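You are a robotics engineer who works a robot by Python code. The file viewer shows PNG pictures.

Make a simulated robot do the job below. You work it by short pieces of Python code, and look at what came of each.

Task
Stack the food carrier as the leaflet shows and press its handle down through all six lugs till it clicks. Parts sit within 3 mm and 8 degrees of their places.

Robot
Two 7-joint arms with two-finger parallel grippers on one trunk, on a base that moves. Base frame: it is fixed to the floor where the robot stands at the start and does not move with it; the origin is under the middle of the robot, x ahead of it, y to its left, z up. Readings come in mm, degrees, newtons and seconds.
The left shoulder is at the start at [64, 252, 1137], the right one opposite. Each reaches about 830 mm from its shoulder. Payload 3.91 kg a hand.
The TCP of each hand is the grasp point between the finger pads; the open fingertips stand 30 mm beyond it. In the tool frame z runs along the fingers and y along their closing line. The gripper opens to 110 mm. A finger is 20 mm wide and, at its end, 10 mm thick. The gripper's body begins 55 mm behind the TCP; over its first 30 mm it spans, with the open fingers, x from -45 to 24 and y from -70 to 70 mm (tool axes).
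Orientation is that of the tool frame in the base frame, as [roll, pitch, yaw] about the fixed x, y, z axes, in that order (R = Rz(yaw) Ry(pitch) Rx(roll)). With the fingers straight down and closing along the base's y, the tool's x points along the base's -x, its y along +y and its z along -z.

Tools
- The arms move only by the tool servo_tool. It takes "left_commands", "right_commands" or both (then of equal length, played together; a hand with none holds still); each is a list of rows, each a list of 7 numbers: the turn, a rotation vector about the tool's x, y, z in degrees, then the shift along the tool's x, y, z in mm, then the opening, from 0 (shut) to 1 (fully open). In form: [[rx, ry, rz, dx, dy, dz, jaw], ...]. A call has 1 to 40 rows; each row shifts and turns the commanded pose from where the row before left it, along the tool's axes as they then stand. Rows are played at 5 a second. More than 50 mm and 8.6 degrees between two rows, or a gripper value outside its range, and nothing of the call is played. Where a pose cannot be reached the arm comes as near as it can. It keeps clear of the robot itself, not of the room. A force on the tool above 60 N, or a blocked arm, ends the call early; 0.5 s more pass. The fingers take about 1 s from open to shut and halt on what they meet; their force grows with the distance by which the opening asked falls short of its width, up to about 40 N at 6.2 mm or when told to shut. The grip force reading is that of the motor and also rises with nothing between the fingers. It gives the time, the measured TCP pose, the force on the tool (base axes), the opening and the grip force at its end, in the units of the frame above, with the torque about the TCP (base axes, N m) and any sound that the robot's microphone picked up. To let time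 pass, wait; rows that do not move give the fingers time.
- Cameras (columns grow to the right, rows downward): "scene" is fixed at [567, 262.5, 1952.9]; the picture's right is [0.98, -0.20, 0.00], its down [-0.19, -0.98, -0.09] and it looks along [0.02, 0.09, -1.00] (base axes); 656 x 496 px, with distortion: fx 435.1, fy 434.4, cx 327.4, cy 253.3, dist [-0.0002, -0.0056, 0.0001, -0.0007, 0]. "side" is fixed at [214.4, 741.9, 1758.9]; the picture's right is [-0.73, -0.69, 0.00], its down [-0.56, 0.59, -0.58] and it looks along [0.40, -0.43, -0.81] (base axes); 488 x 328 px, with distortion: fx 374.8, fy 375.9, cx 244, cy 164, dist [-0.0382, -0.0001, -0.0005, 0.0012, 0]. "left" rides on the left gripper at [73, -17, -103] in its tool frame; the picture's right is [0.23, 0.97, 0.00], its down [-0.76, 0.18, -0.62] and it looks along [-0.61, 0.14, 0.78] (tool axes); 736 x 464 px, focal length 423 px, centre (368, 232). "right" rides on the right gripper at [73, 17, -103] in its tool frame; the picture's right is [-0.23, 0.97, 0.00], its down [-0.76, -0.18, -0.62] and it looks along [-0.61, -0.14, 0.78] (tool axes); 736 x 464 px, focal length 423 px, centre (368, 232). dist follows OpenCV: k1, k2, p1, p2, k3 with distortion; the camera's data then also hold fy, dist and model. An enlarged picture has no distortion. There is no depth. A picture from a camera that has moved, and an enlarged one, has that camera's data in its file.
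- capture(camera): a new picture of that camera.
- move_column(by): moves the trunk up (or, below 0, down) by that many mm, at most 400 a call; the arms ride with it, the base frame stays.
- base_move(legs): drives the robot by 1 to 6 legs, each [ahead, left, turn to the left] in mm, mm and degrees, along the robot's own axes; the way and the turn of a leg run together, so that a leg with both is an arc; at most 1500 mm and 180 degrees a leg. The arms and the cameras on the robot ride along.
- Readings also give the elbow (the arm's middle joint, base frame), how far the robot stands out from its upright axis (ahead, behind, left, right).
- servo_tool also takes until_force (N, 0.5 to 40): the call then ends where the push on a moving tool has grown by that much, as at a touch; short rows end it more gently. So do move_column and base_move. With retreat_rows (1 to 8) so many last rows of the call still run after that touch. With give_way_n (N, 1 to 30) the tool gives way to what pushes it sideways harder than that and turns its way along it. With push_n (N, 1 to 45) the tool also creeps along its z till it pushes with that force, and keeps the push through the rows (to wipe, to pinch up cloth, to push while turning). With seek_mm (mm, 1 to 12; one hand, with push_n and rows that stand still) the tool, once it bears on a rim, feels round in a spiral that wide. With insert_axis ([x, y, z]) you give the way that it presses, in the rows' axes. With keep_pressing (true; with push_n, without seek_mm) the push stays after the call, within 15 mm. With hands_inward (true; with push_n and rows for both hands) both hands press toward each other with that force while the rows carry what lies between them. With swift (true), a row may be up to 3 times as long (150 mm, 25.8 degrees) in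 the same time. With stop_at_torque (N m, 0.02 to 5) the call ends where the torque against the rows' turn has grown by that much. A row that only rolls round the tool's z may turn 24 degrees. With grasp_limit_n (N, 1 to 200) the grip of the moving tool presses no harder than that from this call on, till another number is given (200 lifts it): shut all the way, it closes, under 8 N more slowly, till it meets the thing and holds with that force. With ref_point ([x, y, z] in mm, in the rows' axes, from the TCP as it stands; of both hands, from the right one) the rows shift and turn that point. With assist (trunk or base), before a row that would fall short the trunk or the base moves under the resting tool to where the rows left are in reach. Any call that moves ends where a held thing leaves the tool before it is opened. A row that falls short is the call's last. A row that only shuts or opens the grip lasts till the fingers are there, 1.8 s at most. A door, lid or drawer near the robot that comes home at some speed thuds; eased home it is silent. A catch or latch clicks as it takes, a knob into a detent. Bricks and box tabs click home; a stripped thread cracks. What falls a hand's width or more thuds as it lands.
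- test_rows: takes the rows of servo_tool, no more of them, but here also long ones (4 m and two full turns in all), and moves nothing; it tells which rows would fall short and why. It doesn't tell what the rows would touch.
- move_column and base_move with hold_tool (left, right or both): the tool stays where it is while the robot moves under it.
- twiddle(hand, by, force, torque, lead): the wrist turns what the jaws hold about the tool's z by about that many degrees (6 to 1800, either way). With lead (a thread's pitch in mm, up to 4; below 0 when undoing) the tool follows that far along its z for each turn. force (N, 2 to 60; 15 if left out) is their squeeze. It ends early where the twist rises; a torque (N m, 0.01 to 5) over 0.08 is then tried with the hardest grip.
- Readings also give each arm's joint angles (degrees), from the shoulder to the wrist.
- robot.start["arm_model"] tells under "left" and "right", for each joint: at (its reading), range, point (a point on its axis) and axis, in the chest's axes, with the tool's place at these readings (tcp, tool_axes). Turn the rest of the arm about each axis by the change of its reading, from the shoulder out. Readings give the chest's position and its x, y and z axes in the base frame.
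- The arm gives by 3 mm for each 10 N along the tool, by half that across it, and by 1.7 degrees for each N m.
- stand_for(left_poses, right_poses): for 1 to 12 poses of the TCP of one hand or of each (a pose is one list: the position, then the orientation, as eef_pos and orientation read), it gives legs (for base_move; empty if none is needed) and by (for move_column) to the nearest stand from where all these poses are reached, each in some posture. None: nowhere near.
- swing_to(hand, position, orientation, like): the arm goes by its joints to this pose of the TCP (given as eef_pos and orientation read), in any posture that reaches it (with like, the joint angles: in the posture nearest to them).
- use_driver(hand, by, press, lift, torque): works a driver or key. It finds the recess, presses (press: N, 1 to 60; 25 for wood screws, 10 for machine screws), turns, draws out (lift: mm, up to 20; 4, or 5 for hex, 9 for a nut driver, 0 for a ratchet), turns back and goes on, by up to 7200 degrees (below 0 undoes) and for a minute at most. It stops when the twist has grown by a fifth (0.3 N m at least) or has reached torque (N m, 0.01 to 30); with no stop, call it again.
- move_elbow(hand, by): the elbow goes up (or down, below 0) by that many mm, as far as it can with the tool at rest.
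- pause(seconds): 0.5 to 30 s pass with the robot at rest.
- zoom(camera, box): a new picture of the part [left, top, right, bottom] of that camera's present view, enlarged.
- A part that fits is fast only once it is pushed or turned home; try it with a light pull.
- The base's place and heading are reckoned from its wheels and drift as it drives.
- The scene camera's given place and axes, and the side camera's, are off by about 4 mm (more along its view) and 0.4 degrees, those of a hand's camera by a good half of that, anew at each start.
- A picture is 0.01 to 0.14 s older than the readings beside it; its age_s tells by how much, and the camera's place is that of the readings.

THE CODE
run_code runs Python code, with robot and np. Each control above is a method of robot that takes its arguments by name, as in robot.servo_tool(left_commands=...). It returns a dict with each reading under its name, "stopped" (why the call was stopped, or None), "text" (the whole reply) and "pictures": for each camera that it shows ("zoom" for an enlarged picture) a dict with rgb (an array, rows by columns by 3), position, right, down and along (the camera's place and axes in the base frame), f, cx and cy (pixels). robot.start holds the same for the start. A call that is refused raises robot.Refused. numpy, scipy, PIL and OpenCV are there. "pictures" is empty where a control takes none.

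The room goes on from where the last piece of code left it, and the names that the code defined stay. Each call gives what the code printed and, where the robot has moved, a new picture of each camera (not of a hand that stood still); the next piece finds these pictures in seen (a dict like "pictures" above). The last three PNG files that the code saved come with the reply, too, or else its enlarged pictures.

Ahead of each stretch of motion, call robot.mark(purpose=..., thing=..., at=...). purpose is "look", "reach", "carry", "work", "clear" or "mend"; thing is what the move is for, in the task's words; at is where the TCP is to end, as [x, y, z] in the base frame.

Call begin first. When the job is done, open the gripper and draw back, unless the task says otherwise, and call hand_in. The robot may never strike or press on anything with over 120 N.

Request:
begin()

```text
The code runs in /workdir/runs/start0.
time: 0.0
left_eef_pos: [436.8, 437.3, 1142.4]
left_orientation: [179.9, 0.0, -179.8]
left_force: [-1.2, 0.7, -0.2]
left_torque: [0.03, -0.03, 0.02]
left_grip_width: 110.2
left_grasp_force: 0.1
left_joint angles: [10.5, 122.0, 26.4, 99.5, 121.4, -91.5, 21.9]
left_elbow: [142.5, 527.5, 1310.0]
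right_eef_pos: [431.8, 15.4, 1159.5]
right_orientation: [-180.0, 0.0, -180.0]
right_force: [-0.3, 0.4, -0.4]
right_torque: [-0.01, 0.0, -0.01]
right_grip_width: 109.8
right_grasp_force: 0.2
right_joint angles: [139.9, 9.2, -81.4, 88.1, -67.1, 102.2, -96.9]
right_elbow: [368.7, -276.9, 1272.5]
trunk travel left (down, up): [-400.0, 114.0]
robot x, y, heading: [0.9, -0.5, 0.1]
stands out: [485.0, 291.0, 605.0, 339.0]
chest position: [45.5, 0.1, 1144.4]
chest axes: [[0.8926, 0.0, -0.4508], [0.0, 1.0, 0.0], [0.4508, 0.0, 0.8926]]
at 0 s; pictures: scene, right, left, side
```

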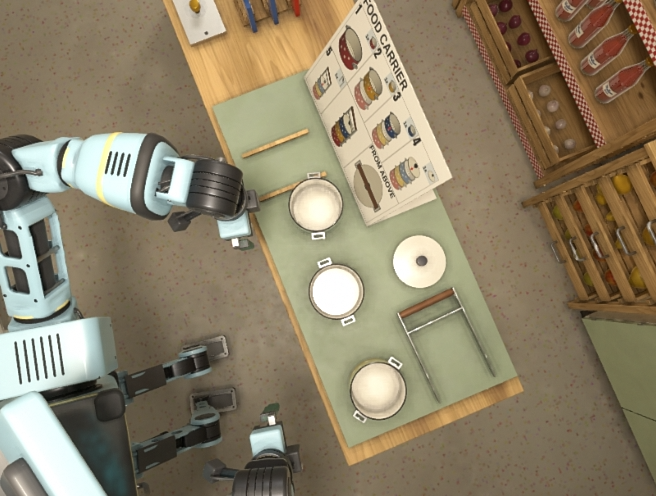

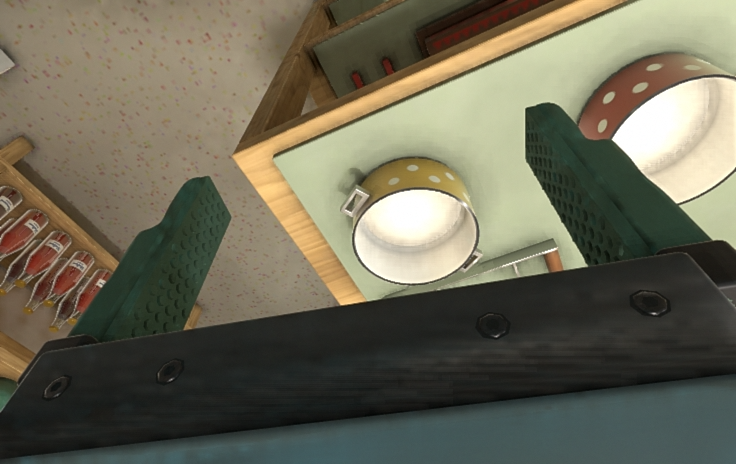

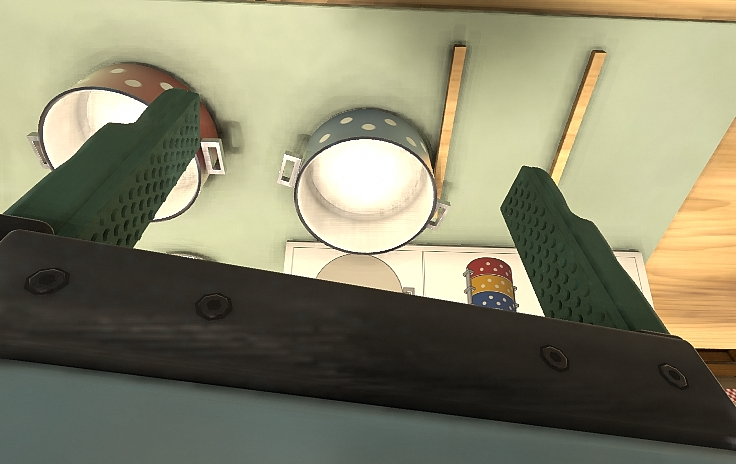

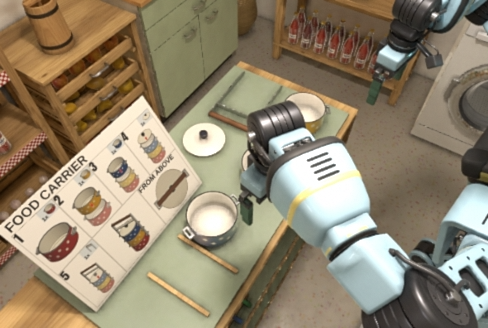

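```python
from PIL import Image
import cv2, os
print(robot.start.keys())
print(robot.start['arm_model'])
def Z(cam, box, name=None):
    r = robot.zoom(camera=cam, box=box)
    p = r['pictures']['zoom']
    if name: Image.fromarray(p['rgb']).save(name)
    return p
z1=Z('side',[0,90,210,320],'z1.png')
z2=Z('scene',[295,0,460,230],'z2.png')
z3=Z('scene',[380,225,520,410],'z3.png')
print({k:(v if k!='rgb' else v.shape) for k,v in z1.items()})
```

```text
dict_keys(['stopped', 'text', 'time', 'left_eef_pos', 'left_orientation', 'left_force', 'left_torque', 'left_grip_width', 'left_grasp_force', 'left_joint angles', 'left_elbow', 'right_eef_pos', 'right_orientation', 'right_force', 'right_torque', 'right_grip_width', 'right_grasp_force', 'right_joint angles', 'right_elbow', 'trunk travel left (down, up)', 'robot x, y, heading', 'stands out', 'chest position', 'chest axes', 'pictures', 'arm_model'])
{'left': {'at': [10.5, 122.03, 26.43, 99.46, 121.36, -91.46, 21.91], 'range': [[-66.0, 170.0], [-23.0, 147.0], [-147.0, 147.0], [2.0, 144.0], [-164.0, 164.0], [-115.0, 115.0], [-172.0, 172.0]], 'point': [[20.0, 182.0, 0.0], [20.0, 252.0, 0.0], [10.4, 336.6, 52.1], [12.2, 527.1, 189.6], [93.6, 514.4, 251.0], [264.2, 436.7, 343.2], [289.0, 436.7, 294.1]], 'axis': [[0.0, -1.0, 0.0], [0.9833, 0.0, 0.1821], [0.0966, -0.8478, -0.5214], [0.5759, 0.4749, -0.6654], [-0.8166, 0.3721, -0.4412], [-0.3322, -0.9281, -0.1679], [-0.4511, 0.0, 0.8925]], 'slides': [False, False, False, False, False, False, False], 'tcp': [349.9, 436.7, 173.6], 'tool_axes': [[-0.8925, -0.0009, -0.4511], [-0.0008, 1.0, -0.0004], [0.4511, 0.0, -0.8925]]}, 'right': {'at': [139.95, 9.24, -81.45, 88.13, -67.06, 102.21, -96.89], 'range': [[-66.0, 170.0], [-23.0, 147.0], [-147.0, 147.0], [2.0, 144.0], [-164.0, 164.0], [-115.0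, 115.0], [-172.0, 172.0]], 'point': [[20.0, -182.0, 0.0], [20.0, -252.0, 0.0], [83.4, -268.0, 75.4], [231.0, -276.1, 258.0], [251.0, -186.5, 304.2], [252.9, 16.2, 354.7], [277.7, 16.2, 305.6]], 'axis': [[0.0, -1.0, 0.0], [0.7655, 0.0, -0.6435], [0.6352, -0.1605, 0.7555], [-0.7723, -0.1468, 0.6181], [0.0091, 0.9703, 0.2418], [-0.886, 0.1199, -0.448], [0.4513, 0.0002, -0.8924]], 'slides': [False, False, False, False, False, False, False], 'tcp': [338.6, 16.2, 185.1], 'tool_axes': [[-0.8924, 0.0, -0.4513], [-0.0001, 1.0, 0.0001], [0.4513, 0.0002, -0.8924]]}}
{'position': array([ 214.4,  741.9, 1758.9]), 'right': array([-0.7273, -0.6863,  0.    ]), 'down': array([-0.5567,  0.59  , -0.5848]), 'along': array([ 0.4013, -0.4253, -0.8112]), 'f': 522.1, 'cx': 350.7, 'cy': 104.6, 'age_s': 0.089, 'rgb': (327, 488, 3)}
at 0 s; pictures: z1.png, z2.png, z3.png
```

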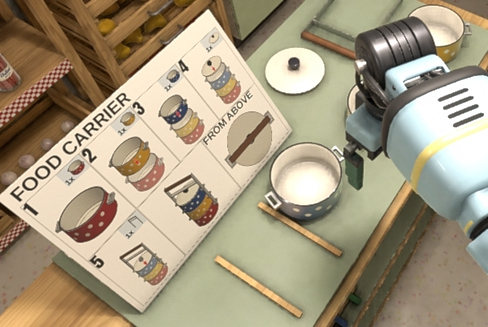

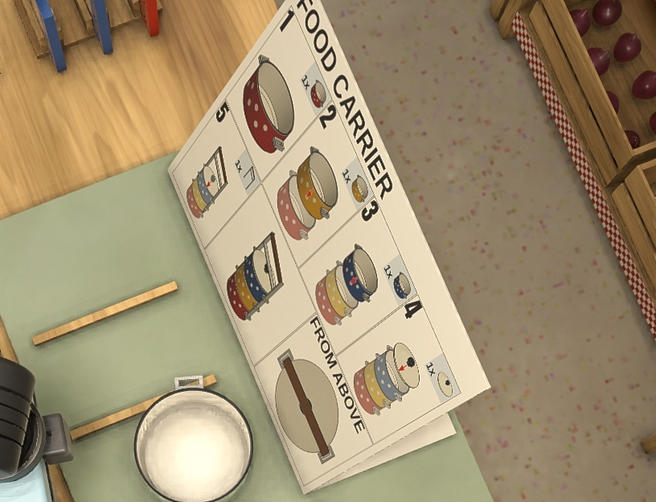

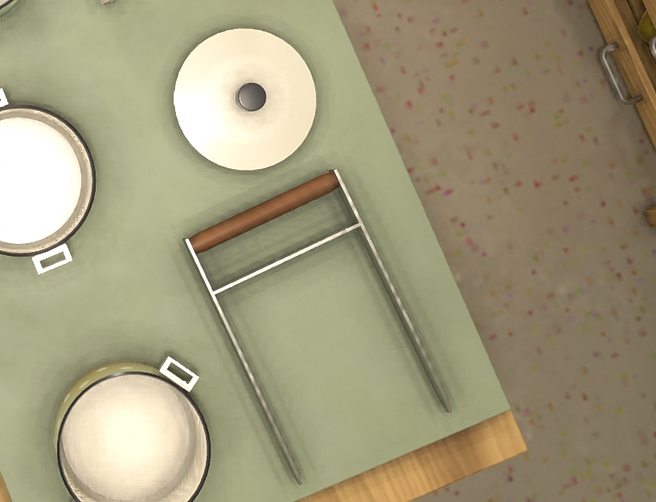

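```python
a=Z('side',[20,160,130,250],'z1.png')
b=Z('side',[100,110,210,220],'z2.png')
c=Z('side',[60,200,170,310],'z3.png')
```

```text
at 0 s; pictures: z1.png, z2.png, z3.png
```

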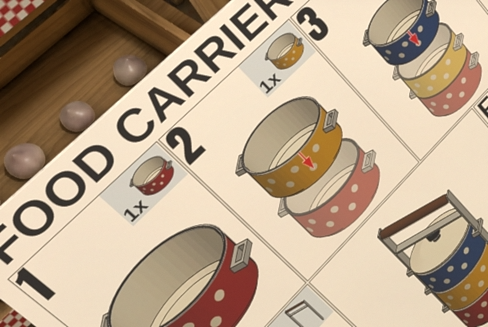

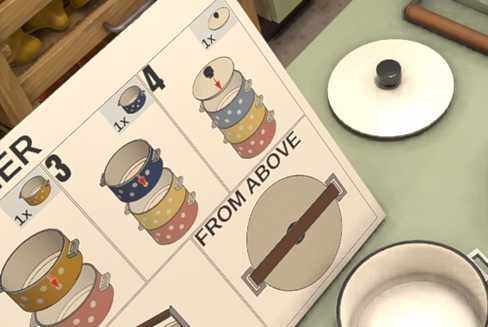

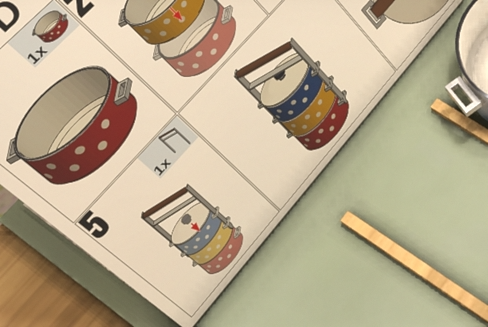

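```python
a=Z('scene',[300,20,410,110],'z1.png')
b=Z('scene',[315,80,425,165],'z2.png')
c=Z('scene',[340,140,450,225],'z3.png')
for n in ['z1.png','z2.png','z3.png']:
    im=Image.open(n).rotate(60,expand=True,resample=Image.BICUBIC); im.save(n)
```

```text
at 0 s; pictures: z1.png, z2.png, z3.png
```

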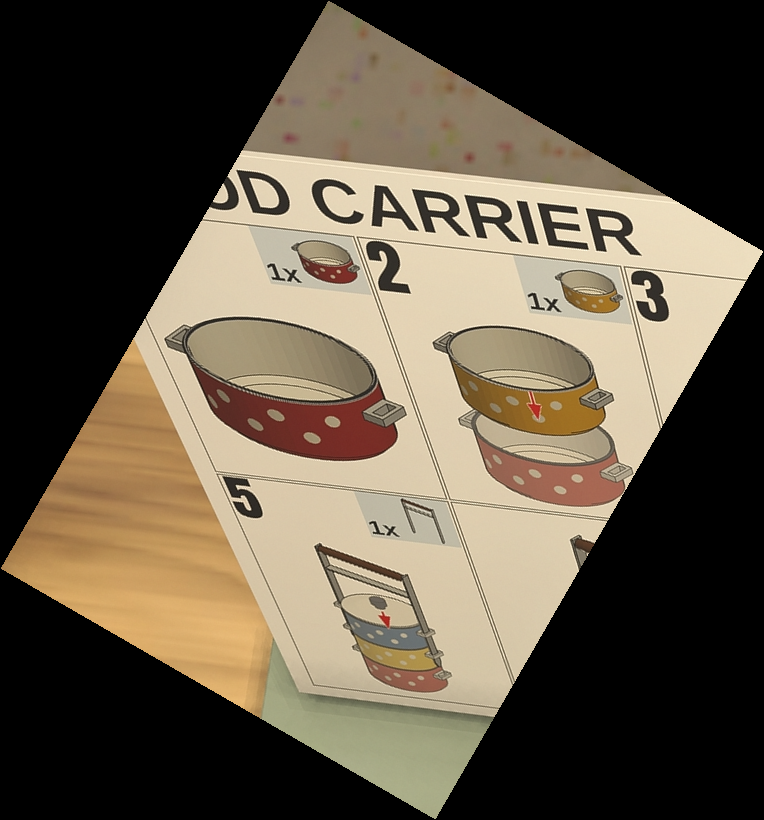

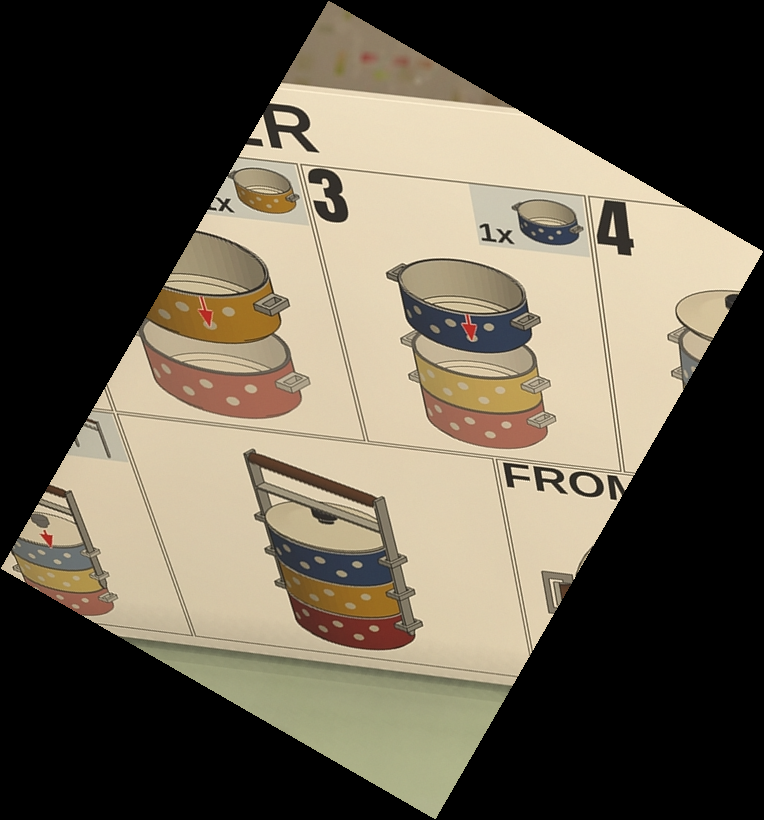

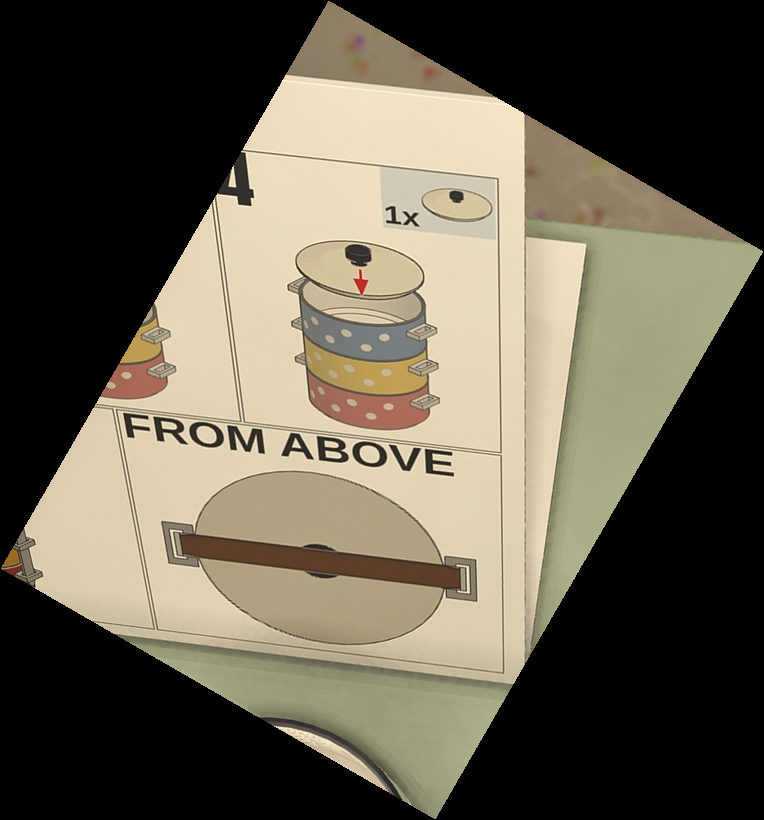

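```python
S={}
S['blue']=Z('scene',[261,163,371,246],'z1.png')
S['red']=Z('scene',[281,250,391,333],'z2.png')
S['yel']=Z('scene',[323,348,433,431],'z3.png')
for k in S: print({kk:(v if kk!='rgb' else v.shape) for kk,v in S[k].items()})
print({kk:(v if kk!='rgb' else v.shape) for kk,v in robot.start['pictures']['scene'].items()})
```

```text
{'position': array([ 567. ,  262.5, 1952.9]), 'right': array([ 0.9807, -0.1956,  0.    ]), 'down': array([-0.1948, -0.9767, -0.0896]), 'along': array([ 0.0175,  0.0879, -0.996 ]), 'f': 2595.4, 'cx': 395.8, 'cy': 542.5, 'age_s': 0.091, 'rgb': (502, 656, 3)}
{'position': array([ 567. ,  262.5, 1952.9]), 'right': array([ 0.9807, -0.1956,  0.    ]), 'down': array([-0.1948, -0.9767, -0.0896]), 'along': array([ 0.0175,  0.0879, -0.996 ]), 'f': 2593.5, 'cx': 276.5, 'cy': 22.6, 'age_s': 0.091, 'rgb': (502, 656, 3)}
{'position': array([ 567. ,  262.5, 1952.9]), 'right': array([ 0.9807, -0.1956,  0.    ]), 'down': array([-0.1948, -0.9767, -0.0896]), 'along': array([ 0.0175,  0.0879, -0.996 ]), 'f': 2593.5, 'cx': 25.9, 'cy': -562.7, 'age_s': 0.091, 'rgb': (502, 656, 3)}
{'position': array([ 567. ,  262.5, 1952.9]), 'right': array([ 0.9807, -0.1956,  0.    ]), 'down': array([-0.1948, -0.9767, -0.0896]), 'along': array([ 0.0175,  0.0879, -0.996 ]), 'f': 435.1, 'cx': 327.4, 'cy': 253.3, 'fy': 434.4, 'dist': array([-0.0002, -0.0056,  0.0001, -0.0007,  0.    ]), 'model': 'radial', 'age_s': 0.091, 'rgb': (496, 656, 3)}
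at 0 s; pictures: z1.png, z2.png, z3.png
```

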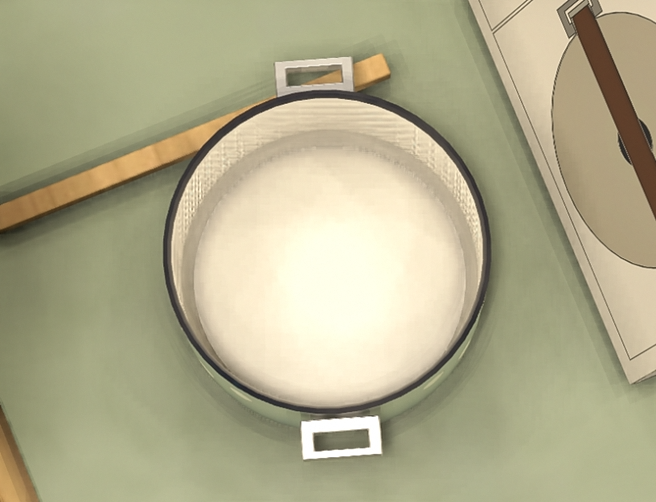

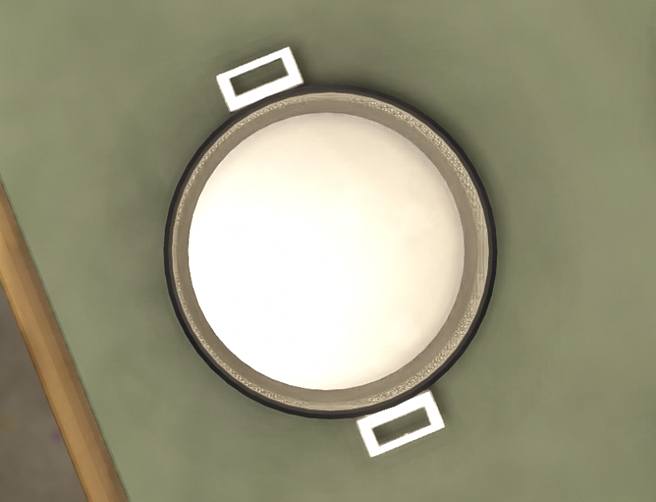

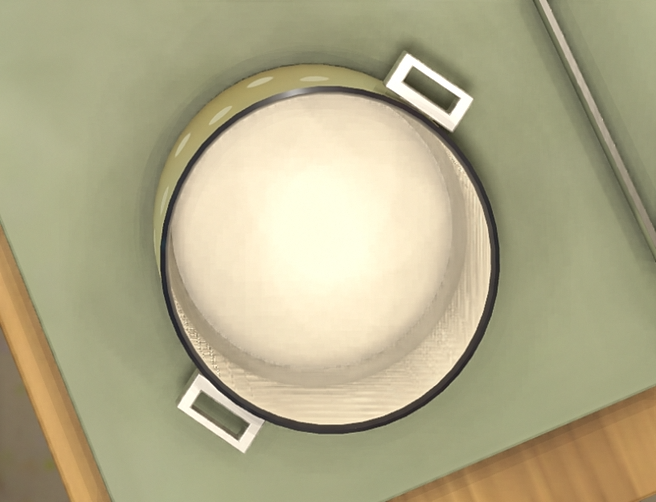

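```python
S['Lblue']=Z('left',[260,90,470,270],'z1.png')
S['Lred']=Z('left',[10,50,250,230],'z2.png')
S['Ryel']=Z('right',[320,140,510,300],'z3.png')
for k in ['Lblue','Lred','Ryel']: print({kk:(v if kk!='rgb' else v.shape) for kk,v in S[k].items()})
```

```text
{'position': array([ 363.6,  420.3, 1245.6]), 'right': array([-0.2282,  0.9736, -0.0013]), 'down': array([0.76  , 0.1789, 0.6249]), 'along': array([ 0.6086,  0.1415, -0.7807]), 'f': 1090.4, 'cx': 375.7, 'cy': 366.0, 'age_s': 0.083, 'rgb': (464, 736, 3)}
{'position': array([ 363.6,  420.3, 1245.6]), 'right': array([-0.2282,  0.9736, -0.0013]), 'down': array([0.76  , 0.1789, 0.6249]), 'along': array([ 0.6086,  0.1415, -0.7807]), 'f': 1090.4, 'cx': 948.6, 'cy': 469.2, 'age_s': 0.083, 'rgb': (464, 736, 3)}
{'position': array([ 357.4,   35.1, 1259.9]), 'right': array([2.274e-01, 9.737e-01, 8.000e-04]), 'down': array([ 0.7605, -0.1781,  0.6244]), 'along': array([ 0.6082, -0.1415, -0.7811]), 'f': 1226.7, 'cx': 231.7, 'cy': 266.8, 'age_s': 0.109, 'rgb': (464, 736, 3)}
at 0 s; pictures: z1.png, z2.png, z3.png
```

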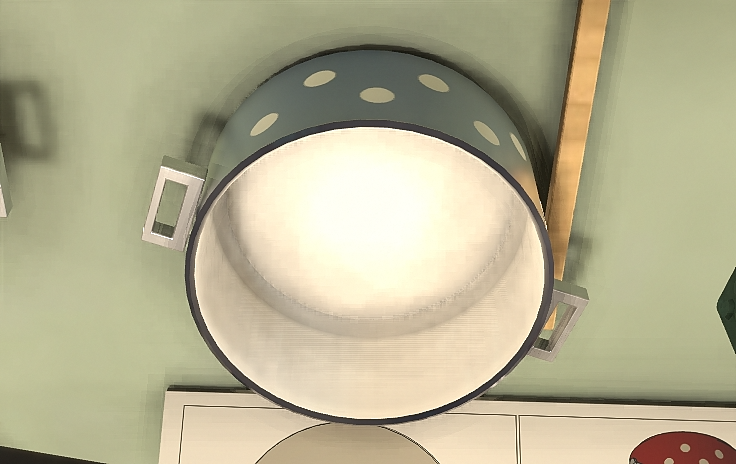

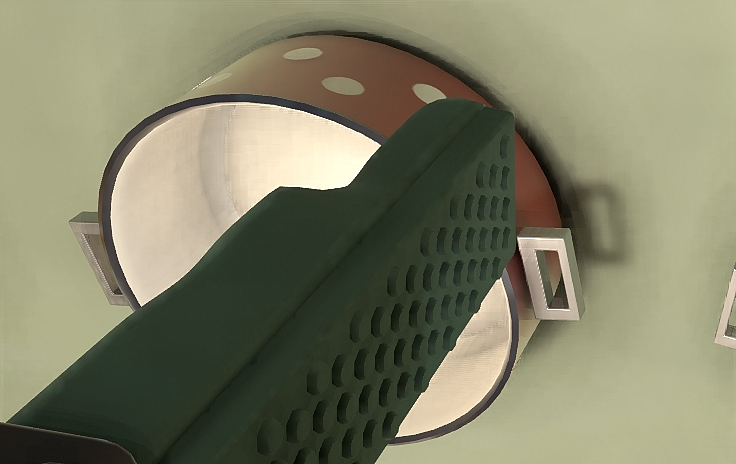

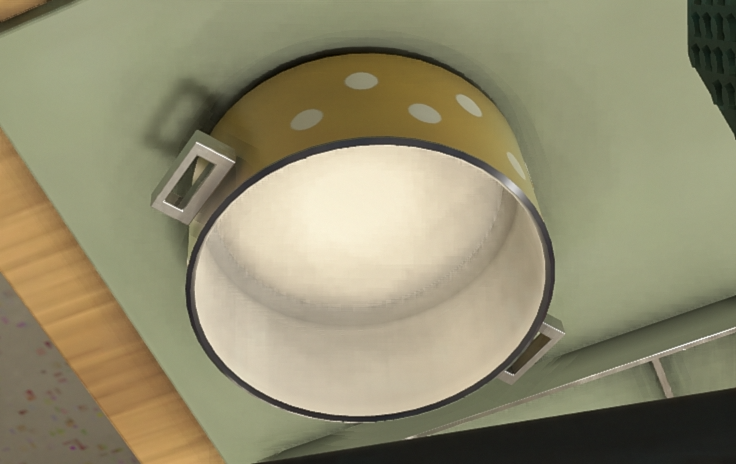

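```python
from scipy.optimize import least_squares
from scipy.spatial.transform import Rotation as Rot
from scipy import ndimage as ndi
np.set_printoptions(precision=2,suppress=True)
def ray(p,u,v):
    fy=p.get('fy',p['f'])
    x=(u-p['cx'])/p['f']; y=(v-p['cy'])/fy
    if 'dist' in p:
        K=np.array([[p['f'],0,p['cx']],[0,fy,p['cy']],[0,0,1]])
        x,y=cv2.undistortPoints(np.array([[[u,v]]],float),K,np.array(p['dist']))[0,0]
    d=np.array(p['along'])+x*np.array(p['right'])+y*np.array(p['down'])
    return np.array(p['position'],float),d/np.linalg.norm(d)
def onz(p,u,v,z):
    o,d=ray(p,u,v); return o+d*(z-o[2])/d[2]
def proj(p,X):
    X=np.atleast_2d(X)-np.array(p['position'])
    z=X@p['along']; x=X@p['right']/z; y=X@p['down']/z
    if 'dist' in p:
        k1,k2,p1,p2,k3=p['dist']; r2=x*x+y*y; c=1+k1*r2+k2*r2**2+k3*r2**3
        x,y=x*c+2*p1*x*y+p2*(r2+2*x*x), y*c+p1*(r2+2*y*y)+2*p2*x*y
    return np.c_[p['cx']+p['f']*x,p['cy']+p.get('fy',p['f'])*y]
def tri(*obs):
    A=np.zeros((3,3));b=np.zeros(3);L=[]
    for p,u,v in obs:
        o,d=ray(p,u,v);M=np.eye(3)-np.outer(d,d);A+=M;b+=M@o;L.append((M,o))
    X=np.linalg.solve(A,b)
    return X,np.array([np.linalg.norm(M@(X-o)) for M,o in L])
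# lug outer corners
print('blue near lug', tri((S['blue'],303,459),(S['Lblue'],162,164)), tri((S['blue'],382,454),(S['Lblue'],143,238)))
print('blue far lug', tri((S['blue'],275,62),(S['Lblue'],588,298)), tri((S['blue'],352,57),(S['Lblue'],550,361)))
print('red', tri((S['red'],217,76),(S['Lred'],571,239)), tri((S['red'],289,47),(S['Lred'],580,320)))
print('yel', tri((S['yel'],179,405),(S['Ryel'],197,140)), tri((S['yel'],245,452),(S['Ryel'],151,205)),tri((S['yel'],473,99),(S['Ryel'],512,383)), tri((S['yel'],407,53),(S['Ryel'],565,332)))
S['sblue']=Z('side',[165,180,255,255],'z1.png')
S['slid']=Z('side',[170,70,290,165],'z2.png')
S['shan']=Z('side',[200,55,335,145],'z3.png')
```

```text
blue near lug (array([554.28, 392.18, 914.06]), array([2.59, 2.59])) (array([586.08, 388.39, 912.65]), array([2.29, 2.29]))
blue far lug (array([575.98, 555.28, 908.67]), array([3.34, 3.34])) (array([607.25, 550.73, 910.02]), array([3.38, 3.38]))
red (array([556.84, 336.46, 912.67]), array([1.58, 1.58])) (array([587.17, 341.33, 914.66]), array([2.41, 2.41]))
yel (array([569.62, -26.62, 917.22]), array([0.69, 0.69])) (array([591.14, -48.51, 917.98]), array([0.87, 0.87])) (array([705.95,  64.9 , 916.7 ]), array([0.75, 0.75])) (array([684.41,  86.92, 916.  ]), array([0.49, 0.49]))
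at 0 s; pictures: z1.png, z2.png, z3.png
```

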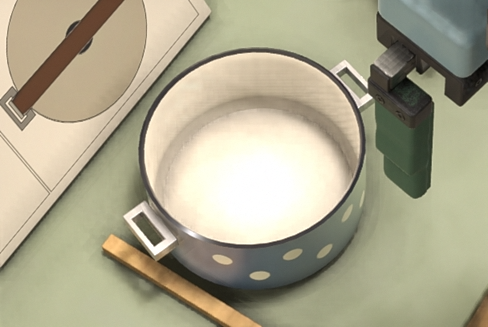

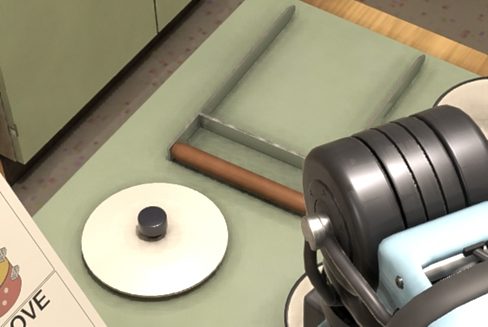

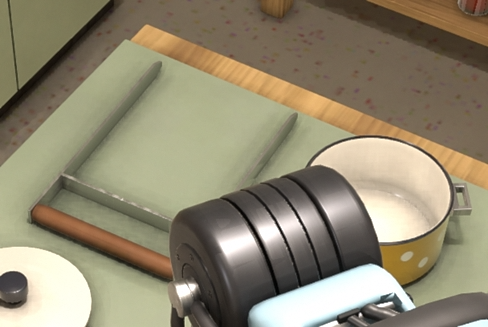

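```python
S['hanA']=Z('scene',[380,270,490,353],'z1.png')
S['hanB']=Z('scene',[405,330,515,413],'z2.png')
S['lid']=Z('scene',[365,220,475,303],'z3.png')
```

```text
at 0 s; pictures: z1.png, z2.png, z3.png
```

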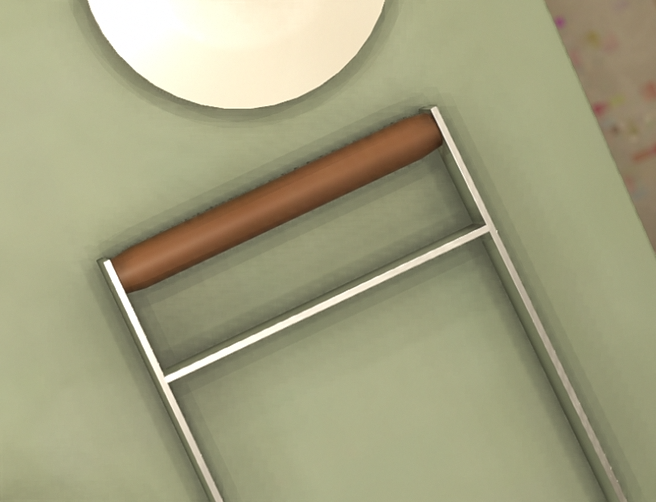

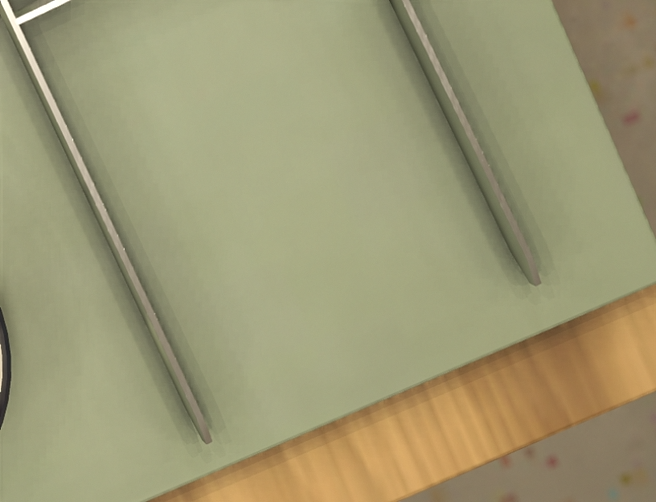

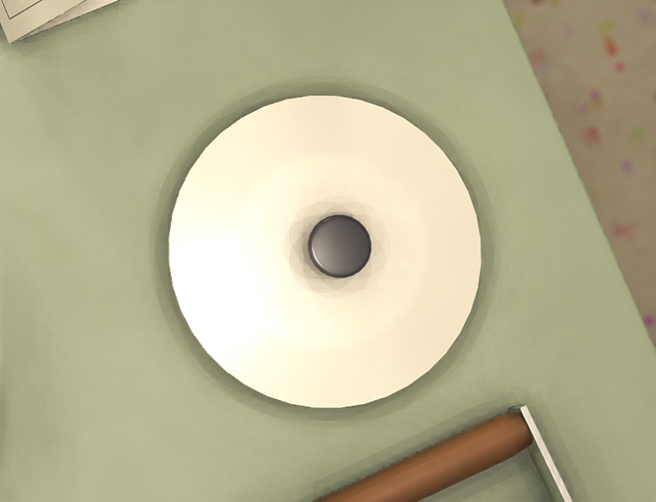

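```python
S['shanA']=Z('side',[200,85,281,140],'z1.png')
S['shanB']=Z('side',[215,58,296,113],'z2.png')
S['ssticks']=Z('side',[135,225,255,325],'z3.png')
```

```text
at 0 s; pictures: z1.png, z2.png, z3.png
```

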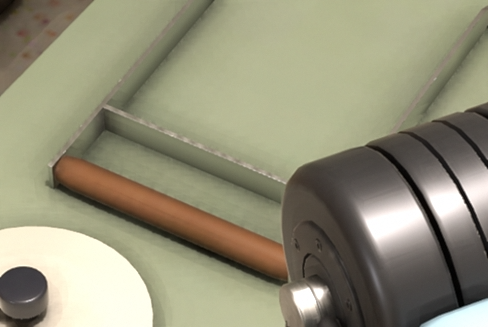

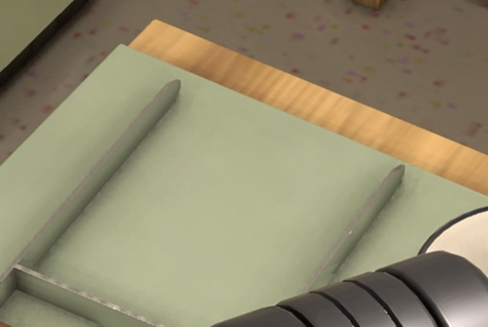

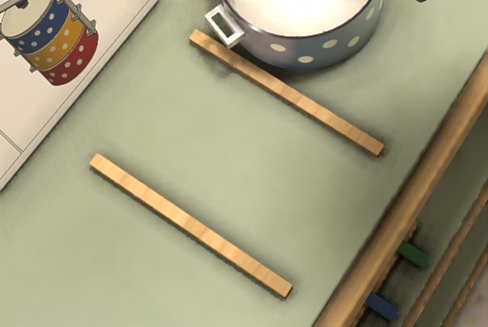

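```python
S['sticks']=Z('scene',[230,110,340,193],'z1.png')
S['corner']=Z('scene',[440,340,550,423],'z2.png')
print('han top corner R', tri((S['hanA'],435,108),(S['shanA'],50,166)))
print('han cross R', tri((S['hanA'],491,228),(S['shanA'],103,106)))
print('tip R', tri((S['hanB'],536,284),(S['shanB'],177,81)))
print('tip L', tri((S['hanB'],208,442),(S['shanB'],402,167)))
print('knob', tri((S['lid'],340,246),(S['shanA'],22,285)))
print('blue lugs side', tri((S['blue'],275,62),(S['sblue'],154,254)),tri((S['blue'],352,57),(S['sblue'],124,217)))
print('blue lugs side/L', tri((S['Lblue'],588,298),(S['sblue'],154,254)),tri((S['Lblue'],550,361),(S['sblue'],124,217)))
```

```text
han top corner R (array([872.44, 213.46, 879.24]), array([0.05, 0.05]))
han cross R (array([884.96, 161.03, 877.59]), array([0.35, 0.35]))
tip R (array([928.13, -18.04, 872.17]), array([1.71, 1.71]))
tip L (array([782.83, -53.34, 871.93]), array([1.6, 1.6]))
knob (array([807.02, 292.63, 900.81]), array([0.15, 0.15]))
blue lugs side (array([574.55, 554.62, 920.57]), array([1.05, 1.05])) (array([605.3, 550.9, 917.9]), array([1.6, 1.6]))
blue lugs side/L (array([577.59, 551.74, 908.34]), array([1.26, 1.26])) (array([608.35, 547.8 , 908.32]), array([0.04, 0.04]))
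at 0 s; pictures: z1.png, z2.png
```

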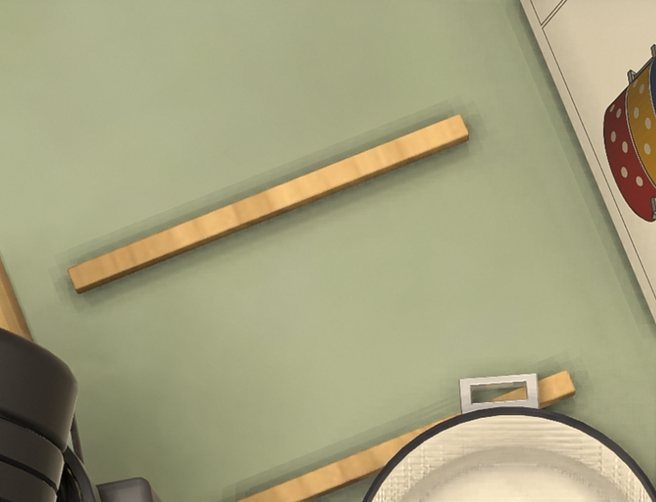

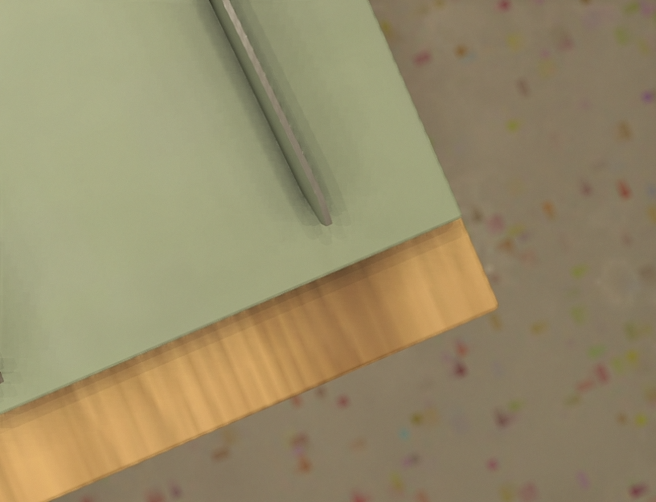

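```python
print('mat corner',tri((S['corner'],460,217),(S['shanB'],121,44)))
print('table corner',tri((S['corner'],497,306),(S['shanB'],156,19)))
print('stick far',tri((S['sticks'],464,123),(S['ssticks'],94,158)),tri((S['sticks'],72,277),(S['ssticks'],287,287)))
P0=robot.start['pictures']
print('mat near corner',tri((P0['scene'],349,445),(P0['right'],273,157)),'table', tri((P0['scene'],349,464),(P0['right'],233,155)))
print('stick near ends', tri((S['sticks'],72,277),(P0['left'],599,53)))
# rim fitting
def dark_ring(p, c, r0, r1, n=180, thr=None):
    g=p['rgb'].astype(float).mean(2)
    pts=[]
    for a in np.linspace(0,2*np.pi,n,endpoint=False):
        rr=np.arange(r0,r1,0.25)
        u=c[0]+rr*np.cos(a); v=c[1]+rr*np.sin(a)
        s=ndi.map_coordinates(g,[v,u],order=1,mode='nearest')
        i=np.argmin(ndi.gaussian_filter1d(s,4))
        # inner edge: half level toward inside
        lo=s[i]; hi=s[max(0,i-40):i].max() if i>0 else lo
        if hi-lo<50: continue
        j=i
        while j>0 and s[j]<(lo+hi)/2: j-=1
        pts.append((u[j],v[j]))
    return np.array(pts)
def fitc(Q):
    f=lambda x:np.hypot(Q[:,0]-x[0],Q[:,1]-x[1])-x[2]
    r=least_squares(f,[*Q.mean(0)[:2],60],loss='soft_l1',f_scale=0.3);return r.x,np.median(abs(r.fun))
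for k,c in [('blue',(327,251)),('red',(330,251)),('yel',(330,260))]:
    pts=dark_ring(S[k],c,145,178)
    Q=np.array([onz(S[k],u,v,928) for u,v in pts])
    print(k,fitc(Q))
for z in [872]:
    print('handle',[onz(S['hanA'],*uv,z+6) for uv in [(107,261),(435,108),(165,379),(491,228)]], [onz(S['hanB'],*uv,z) for uv in [(208,442),(536,284)]])
    print('grip',[onz(S['hanA'],*uv,z) for uv in [(121,277),(437,128)]])
print('lid',[onz(S['lid'],*uv,870) for uv in [(169,250),(481,252),(325,96),(325,408)]],[onz(S['lid'],*uv,900) for uv in [(308,246),(372,246)]])
```

```text
mat corner (array([986.58, -29.32, 860.09]), array([1.33, 1.33]))
table corner (array([997.17, -70.92, 848.95]), array([0.95, 0.95]))
stick far (array([597.23, 675.01, 877.21]), array([2.18, 2.18])) (array([423.14, 639.77, 885.09]), array([0.74, 0.74]))
mat near corner (array([ 546.22, -110.8 ,  860.85]), array([1.04, 1.04])) table (array([ 537.31, -155.37,  854.49]), array([0.27, 0.27]))
stick near ends (array([422.16, 647.35, 854.94]), array([4.09, 4.09]))
blue (array([580.64, 473.08,  62.7 ]), np.float64(0.10937846050180866))
red (array([587.98, 260.61,  62.33]), np.float64(0.049819219437829076))
yel (array([637.44,  18.48,  62.38]), np.float64(0.07486810858940274))
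handle [array([726.65, 178.61, 878.  ]), array([872.83, 213.43, 878.  ]), array([739.9 , 127.09, 878.  ]), array([884.56, 160.86, 878.  ])] [array([781.53, -54.27, 872.  ]), array([926.79, -19.1 , 872.  ])]
grip [array([731.84, 170.6 , 872.  ]), array([873.52, 204.91, 872.  ])]
lid [array([743.57, 305.98, 870.  ]), array([871.55, 279.6 , 870.  ]), array([821.58, 356.7 , 870.  ]), array([793.52, 228.75, 870.  ])] [array([794.54, 295.3 , 900.  ]), array([820.11, 290.2 , 900.  ])]
at 0 s; pictures: none, as the robot has not moved
```

```python
for nm,a,b in [('top right',(453,177),(142,96)),('bot right',(367,225),(202,183)),('bot left',(303,73),(96,311))]:
    print(nm,tri((P0['scene'],*a),(P0['side'],*b)))
def Rdown(yaw): return Rot.from_euler('xyz',[180,0,180+yaw],degrees=True).as_matrix()
def rpy(R): return Rot.from_matrix(R).as_euler('xyz',degrees=True)
def pose(p,R): return [*map(float,p),*map(float,rpy(R))]
def dirv(a): return np.array([np.cos(np.radians(a)),np.sin(np.radians(a)),0])
def Rhor(a): # z along heading a, y up
    z=dirv(a); y=np.array([0,0,1.]); return np.c_[np.cross(y,z),y,z]
red=np.array([588,260.6,0]); yel=np.array([637.4,18.5,0]); blu=np.array([580.6,473,0])
Zv=np.array([0,0,1.])
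Rp=[pose(yel+64*dirv(135)+Zv*930,Rdown(45)),pose(red+64*dirv(192)+Zv*990,Rdown(102)),
    pose([807,293,915],Rdown(30)),pose([588,261,1095],Rdown(30)),
    pose([802.7,187.8,895],Rdown(13.3)),pose(red-24*dirv(11.6)+Zv*1275,Rhor(11.6)),pose(red-24*dirv(11.6)+Zv*1095,Rhor(11.6))]
Lp=[pose(blu+64*dirv(172)+Zv*930,Rdown(-98)),pose(red+64*dirv(192)+Zv*1050,Rdown(-78))]
r=robot.stand_for(left_poses=Lp,right_poses=Rp); print(r['text'])
for i,p in enumerate(Rp):
    print(i,robot.stand_for(right_poses=[p])['text'])
for i,p in enumerate(Rp):
    print('L',i,robot.stand_for(left_poses=[p])['text'])
```

```text
top right (array([ 848.42,  432.51, 1124.09]), array([2.33, 2.33]))
bot right (array([695.8 , 407.15, 872.06]), array([2.06, 2.06]))
bot left (array([610.98, 815.14, 893.25]), array([5.79, 5.79]))
legs: None
by: None
0 legs: [[75.0, 75.0, 0.0]]
by: 0.0
1 legs: [[150.0, 150.0, 0.0]]
by: 0.0
2 legs: [[150.0, 75.0, 0.0], [0.0, 0.0, 60.0]]
by: 0.0
3 legs: [[150.0, 225.0, 0.0]]
by: 0.0
4 legs: [[150.0, 150.0, 0.0], [0.0, 0.0, 30.0]]
by: -100.0
5 legs: [[75.0, 75.0, 0.0]]
by: 0.0
6 legs: [[0.0, 150.0, 0.0]]
by: 0.0
L 0 legs: [[75.0, 0.0, 0.0]]
by: 0.0
L 1 legs: []
by: 0.0
L 2 legs: [[150.0, 75.0, 0.0], [0.0, 0.0, -15.0]]
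by: -100.0
L 3 legs: [[75.0, 0.0, 0.0]]
by: 0.0
L 4 legs: [[150.0, 0.0, 0.0], [0.0, 0.0, -15.0]]
by: -100.0
L 5 legs: []
by: 0.0
L 6 legs: []
by: 0.0
at 0 s; pictures: scene, side
```

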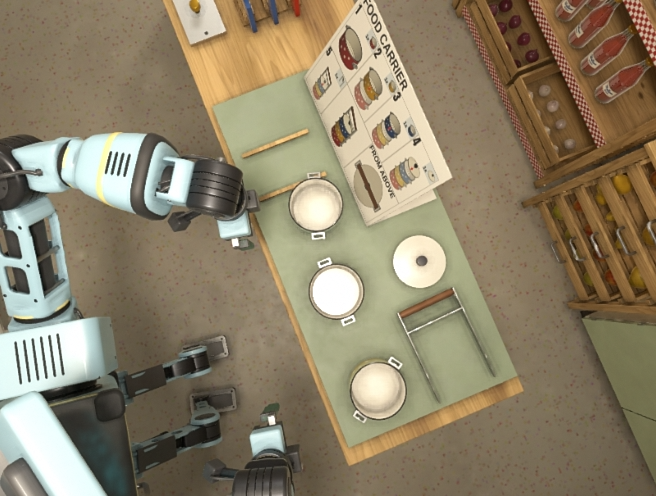

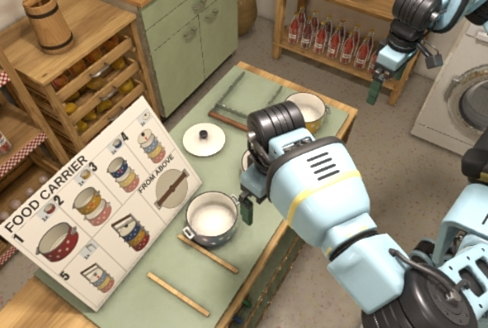

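```python
S['body']=Z('scene',[0,250,330,496],'z1.png')
S['Lhand']=Z('scene',[165,180,275,263],'z2.png')
S['Rhand']=Z('scene',[205,395,315,478],'z3.png')
```

```text
at 0 s; pictures: z1.png, z2.png, z3.png
```

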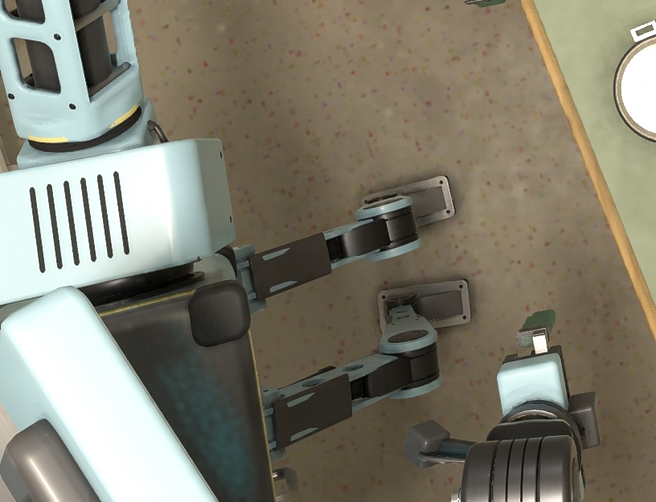

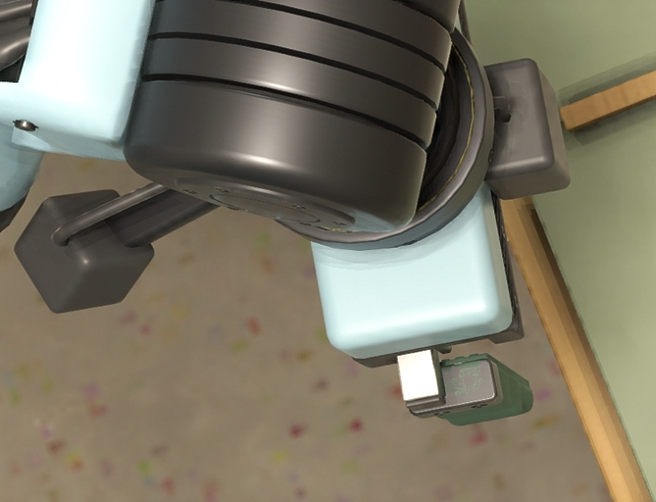

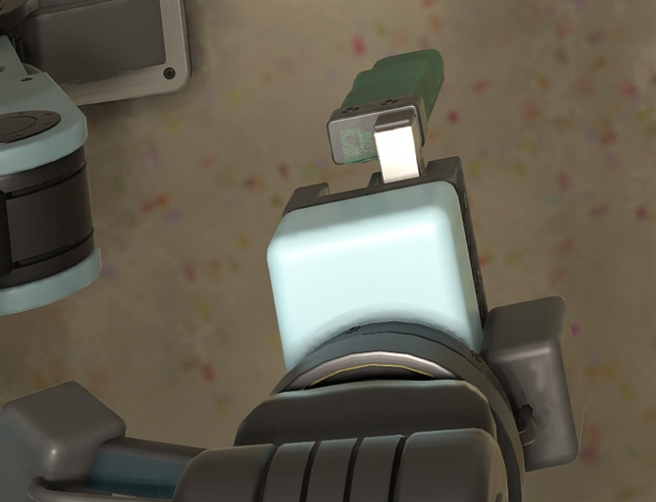

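```python
AM=robot.start['arm_model']
def chest_of(r): return np.array(r['chest position'],float), np.array(r['chest axes'],float).T
def fk(h,q,chest):
    m=AM[h]; R=np.eye(3); t=np.zeros(3); pts=[]; axs=[]
    for i in range(7):
        p=np.array(m['point'][i]); a=np.array(m['axis'][i]); a=a/np.linalg.norm(a)
        pts.append(R@p+t); axs.append(R@a)
        Ri=Rot.from_rotvec(a*np.radians(q[i]-m['at'][i])).as_matrix()
        t=R@(p-Ri@p)+t; R=R@Ri
    cp,cR=chest
    T=cR@(R@np.array(m['tcp'])+t)+cp; TR=cR@R@np.array(m['tool_axes']).T
    return T,TR,np.array(pts)@cR.T+cp,np.array(axs)@cR.T
ch0=chest_of(robot.start)
for h in ['left','right']:
    T,TR,pts,_=fk(h,robot.start[h+'_joint angles'],ch0); print(T,rpy(TR)); print(pts)
def ik(h,p,R,chest,q0,it=60,null=0.15):
    rng=np.array(AM[h]['range']); mid=rng.mean(1); half=(rng[:,1]-rng[:,0])/2
    q=np.array(q0,float)
    for k in range(it):
        T,TR,pts,axs=fk(h,q,chest)
        e=np.r_[(p-T)/300,Rot.from_matrix(R@TR.T).as_rotvec()]
        J=np.vstack([np.cross(axs,T-pts).T/300,axs.T])
        Ji=J.T@np.linalg.inv(J@J.T+1e-3*np.eye(6))
        g=-null*((q-mid)/half)**5 if k<it-8 else np.zeros(7)
        dq=Ji@e+(np.eye(7)-Ji@J)@g
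        dq*=min(1,0.3/max(1e-9,abs(dq).max()))
        q=np.clip(q+np.degrees(dq),rng[:,0],rng[:,1])
    T,TR,pts,axs=fk(h,q,chest)
    return q,np.linalg.norm(p-T),np.degrees(np.linalg.norm(Rot.from_matrix(R@TR.T).as_rotvec())),pts
def chest_at(x,y,hd,dz=0):
    Rz=Rot.from_euler('z',hd,degrees=True).as_matrix()
    return Rz@ch0[0]+np.array([x,y,dz]),Rz@ch0[1]
def margin(h,q):
    rng=np.array(AM[h]['range']); return np.minimum(q-rng[:,0],rng[:,1]-q).min()
def seq(h,poses,chest,q0,show=True):
    q=np.array(q0,float); out=[]
    for nm,p,R in poses:
        q,ep,er,pts=ik(h,np.array(p,float),R,chest,q)
        out.append((ep,er,margin(h,q)))
        if show: print(f'{nm:10s}',np.round(q),f'err {ep:.1f} {er:.1f} m {margin(h,q):.0f}','elbow',np.round(pts[3]),'wrist',np.round(pts[5]))
    return out
RS=[('yel',yel+64*dirv(135)+Zv*930,Rdown(45)),('onred',red+64*dirv(192)+Zv*990,Rdown(102)),
    ('lid',[807,293,915],Rdown(50)),('lidon',[588,261,1095],Rdown(40)),
    ('han',[802.7,187.8,895],Rdown(13.3)),('ins',red-24*dirv(11.6)+Zv*1275,Rhor(11.6)),('end',red-24*dirv(11.6)+Zv*1095,Rhor(11.6))]
for st in [(200,150,13),(200,230,20),(180,300,10),(220,200,35)]:
    print(st); seq('right',RS,chest_at(*st),robot.start['right_joint angles'])
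```

```text
[ 435.72  436.73 1141.27] [-179.96   -0.08 -179.97]
[[  63.35  182.1  1135.38]
 [  63.35  252.1  1135.38]
 [  78.26  336.73 1186.17]
 [ 141.82  527.31 1307.99]
 [ 242.17  514.59 1326.02]
 [ 436.    436.86 1331.28]
 [ 435.91  436.82 1276.28]]
[ 431.19   16.66 1156.91] [ 179.94    0.02 -179.97]
[[  63.35 -181.9  1135.38]
 [  63.35 -251.9  1135.38]
 [ 153.98 -267.83 1174.03]
 [ 368.12 -275.77 1270.32]
 [ 406.78 -186.18 1302.58]
 [ 431.17   16.5  1346.93]
 [ 431.17   16.55 1291.92]]
(200, 150, 13)
yel        [ 119.   47.  -96.  133.  -92.   86. -126.] err 0.0 0.0 m 11 elbow [ 610. -244. 1142.] wrist [ 592.   64. 1120.]
onred      [ 126.   10.  -90.  116.  -81.   88. -164.] err 0.0 0.0 m 8 elbow [ 646.  -37. 1186.] wrist [ 525.  247. 1180.]
lid        [ 115.   -3.  -94.   44.  -88.   86. -170.] err 0.0 0.0 m 2 elbow [ 629.   42. 1125.] wrist [ 807.  293. 1105.]
lidon      [ 138.   11.  -87.   99.  -68.   93. -118.] err 0.0 0.0 m 22 elbow [ 627.  -44. 1258.] wrist [ 588.  261. 1285.]
han        [ 115.   18.  -97.   71.  -89.   83. -127.] err 0.0 0.0 m 32 elbow [ 652.  -79. 1124.] wrist [ 803.  188. 1085.]
ins        [ 167.    4.  -91.  128. -125.  112.   28.] err 0.0 0.0 m 3 elbow [ 528.  -27. 1390.] wrist [ 378.  218. 1275.]
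end        [ 161.  -17. -115.  134. -127.  114.   63.] err 0.0 0.0 m 1 elbow [ 516.   93. 1341.] wrist [ 378.  218. 1095.]
(200, 230, 20)
yel        [ 109.   76.  -86.  144.  -94.   90. -136.] err 4.6 0.8 m 0 elbow [ 558. -243. 1123.] wrist [ 597.   63. 1120.]
onred      [ 125.   31.  -88.  136.  -81.   89. -158.] err 0.0 0.0 m 8 elbow [ 675.  -23. 1179.] wrist [ 525.  247. 1180.]
lid        [ 117.   25.  -96.   77.  -89.   85. -159.] err 0.0 0.0 m 13 elbow [ 680.   13. 1134.] wrist [ 807.  293. 1105.]
lidon      [ 138.   33.  -85.  119.  -66.   95. -112.] err 0.0 0.0 m 20 elbow [ 657.  -37. 1246.] wrist [ 588.  261. 1285.]
han        [ 115.   43.  -95.   91.  -92.   83. -125.] err 0.0 0.0 m 32 elbow [ 664.  -85. 1122.] wrist [ 803.  188. 1085.]
ins        [ 170.   21.  -90.  144. -116.  115.   31.] err 10.1 2.5 m 0 elbow [ 558.   -4. 1393.] wrist [ 384.  224. 1278.]
end        [ 169.  -13. -122.  144. -116.  115.   83.] err 41.2 9.4 m 0 elbow [ 507.  181. 1377.] wrist [ 394.  264. 1102.]
(180, 300, 10)
yel        [ 111.   72.  -87.  134.  -93.   89. -153.] err 0.0 0.0 m 10 elbow [ 467. -218. 1125.] wrist [ 592.   64. 1120.]
onred      [ 122.   35.  -86.  134.  -82.   92. -172.] err 0.0 0.8 m 0 elbow [ 598.  -52. 1166.] wrist [ 525.  247. 1180.]
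lid        [ 116.   18.  -95.   66.  -88.   85. -172.] err 0.0 0.0 m 0 elbow [ 620.   49. 1130.] wrist [ 807.  293. 1105.]
lidon      [ 137.   33.  -86.  116.  -68.   96. -125.] err 0.0 0.0 m 19 elbow [ 585.  -44. 1241.] wrist [ 588.  261. 1285.]
han        [ 115.   34.  -96.   78.  -90.   83. -139.] err 0.0 0.0 m 32 elbow [ 602.  -44. 1122.] wrist [ 803.  188. 1085.]
ins        [ 160.   32.  -84.  144. -130.  110.   18.] err 27.6 5.6 m 0 elbow [ 524.  -47. 1342.] wrist [ 396.  229. 1296.]
end        [ 167.   -3. -131.  144. -140.  115.   75.] err 72.8 14.8 m 0 elbow [ 504.  143. 1375.] wrist [ 429.  274. 1106.]
(220, 200, 35)
yel        [  92.  100.  -71.  144.  -94.   84. -129.] err 88.7 15.4 m 0 elbow [ 591. -254. 1156.] wrist [ 672.   41. 1117.]
onred      [ 125.   39.  -87.  144.  -79.   89. -140.] err 9.4 1.7 m 0 elbow [ 748.   33. 1179.] wrist [ 532.  254. 1182.]
lid        [ 116.   47.  -94.   96.  -91.   85. -145.] err 0.0 0.0 m 27 elbow [ 748.   -9. 1131.] wrist [ 807.  293. 1105.]
lidon      [139.  44. -82. 130. -63.  97. -96.] err 0.0 0.0 m 14 elbow [ 733.   -7. 1235.] wrist [ 588.  261. 1285.]
han        [ 110.   64.  -90.  109.  -95.   85. -113.] err 0.0 0.0 m 30 elbow [ 720. -108. 1115.] wrist [ 803.  188. 1085.]
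ins        [170.  19. -90. 144. -95. 115.  44.] err 70.5 18.0 m 0 elbow [ 621.   77. 1395.] wrist [ 392.  244. 1274.]
end        [ 170.  -16. -117.  144.  -93.  115.   95.] err 47.1 11.7 m 0 elbow [ 511.  240. 1377.] wrist [ 376.  281. 1102.]
at 0 s; pictures: none, as the robot has not moved
```

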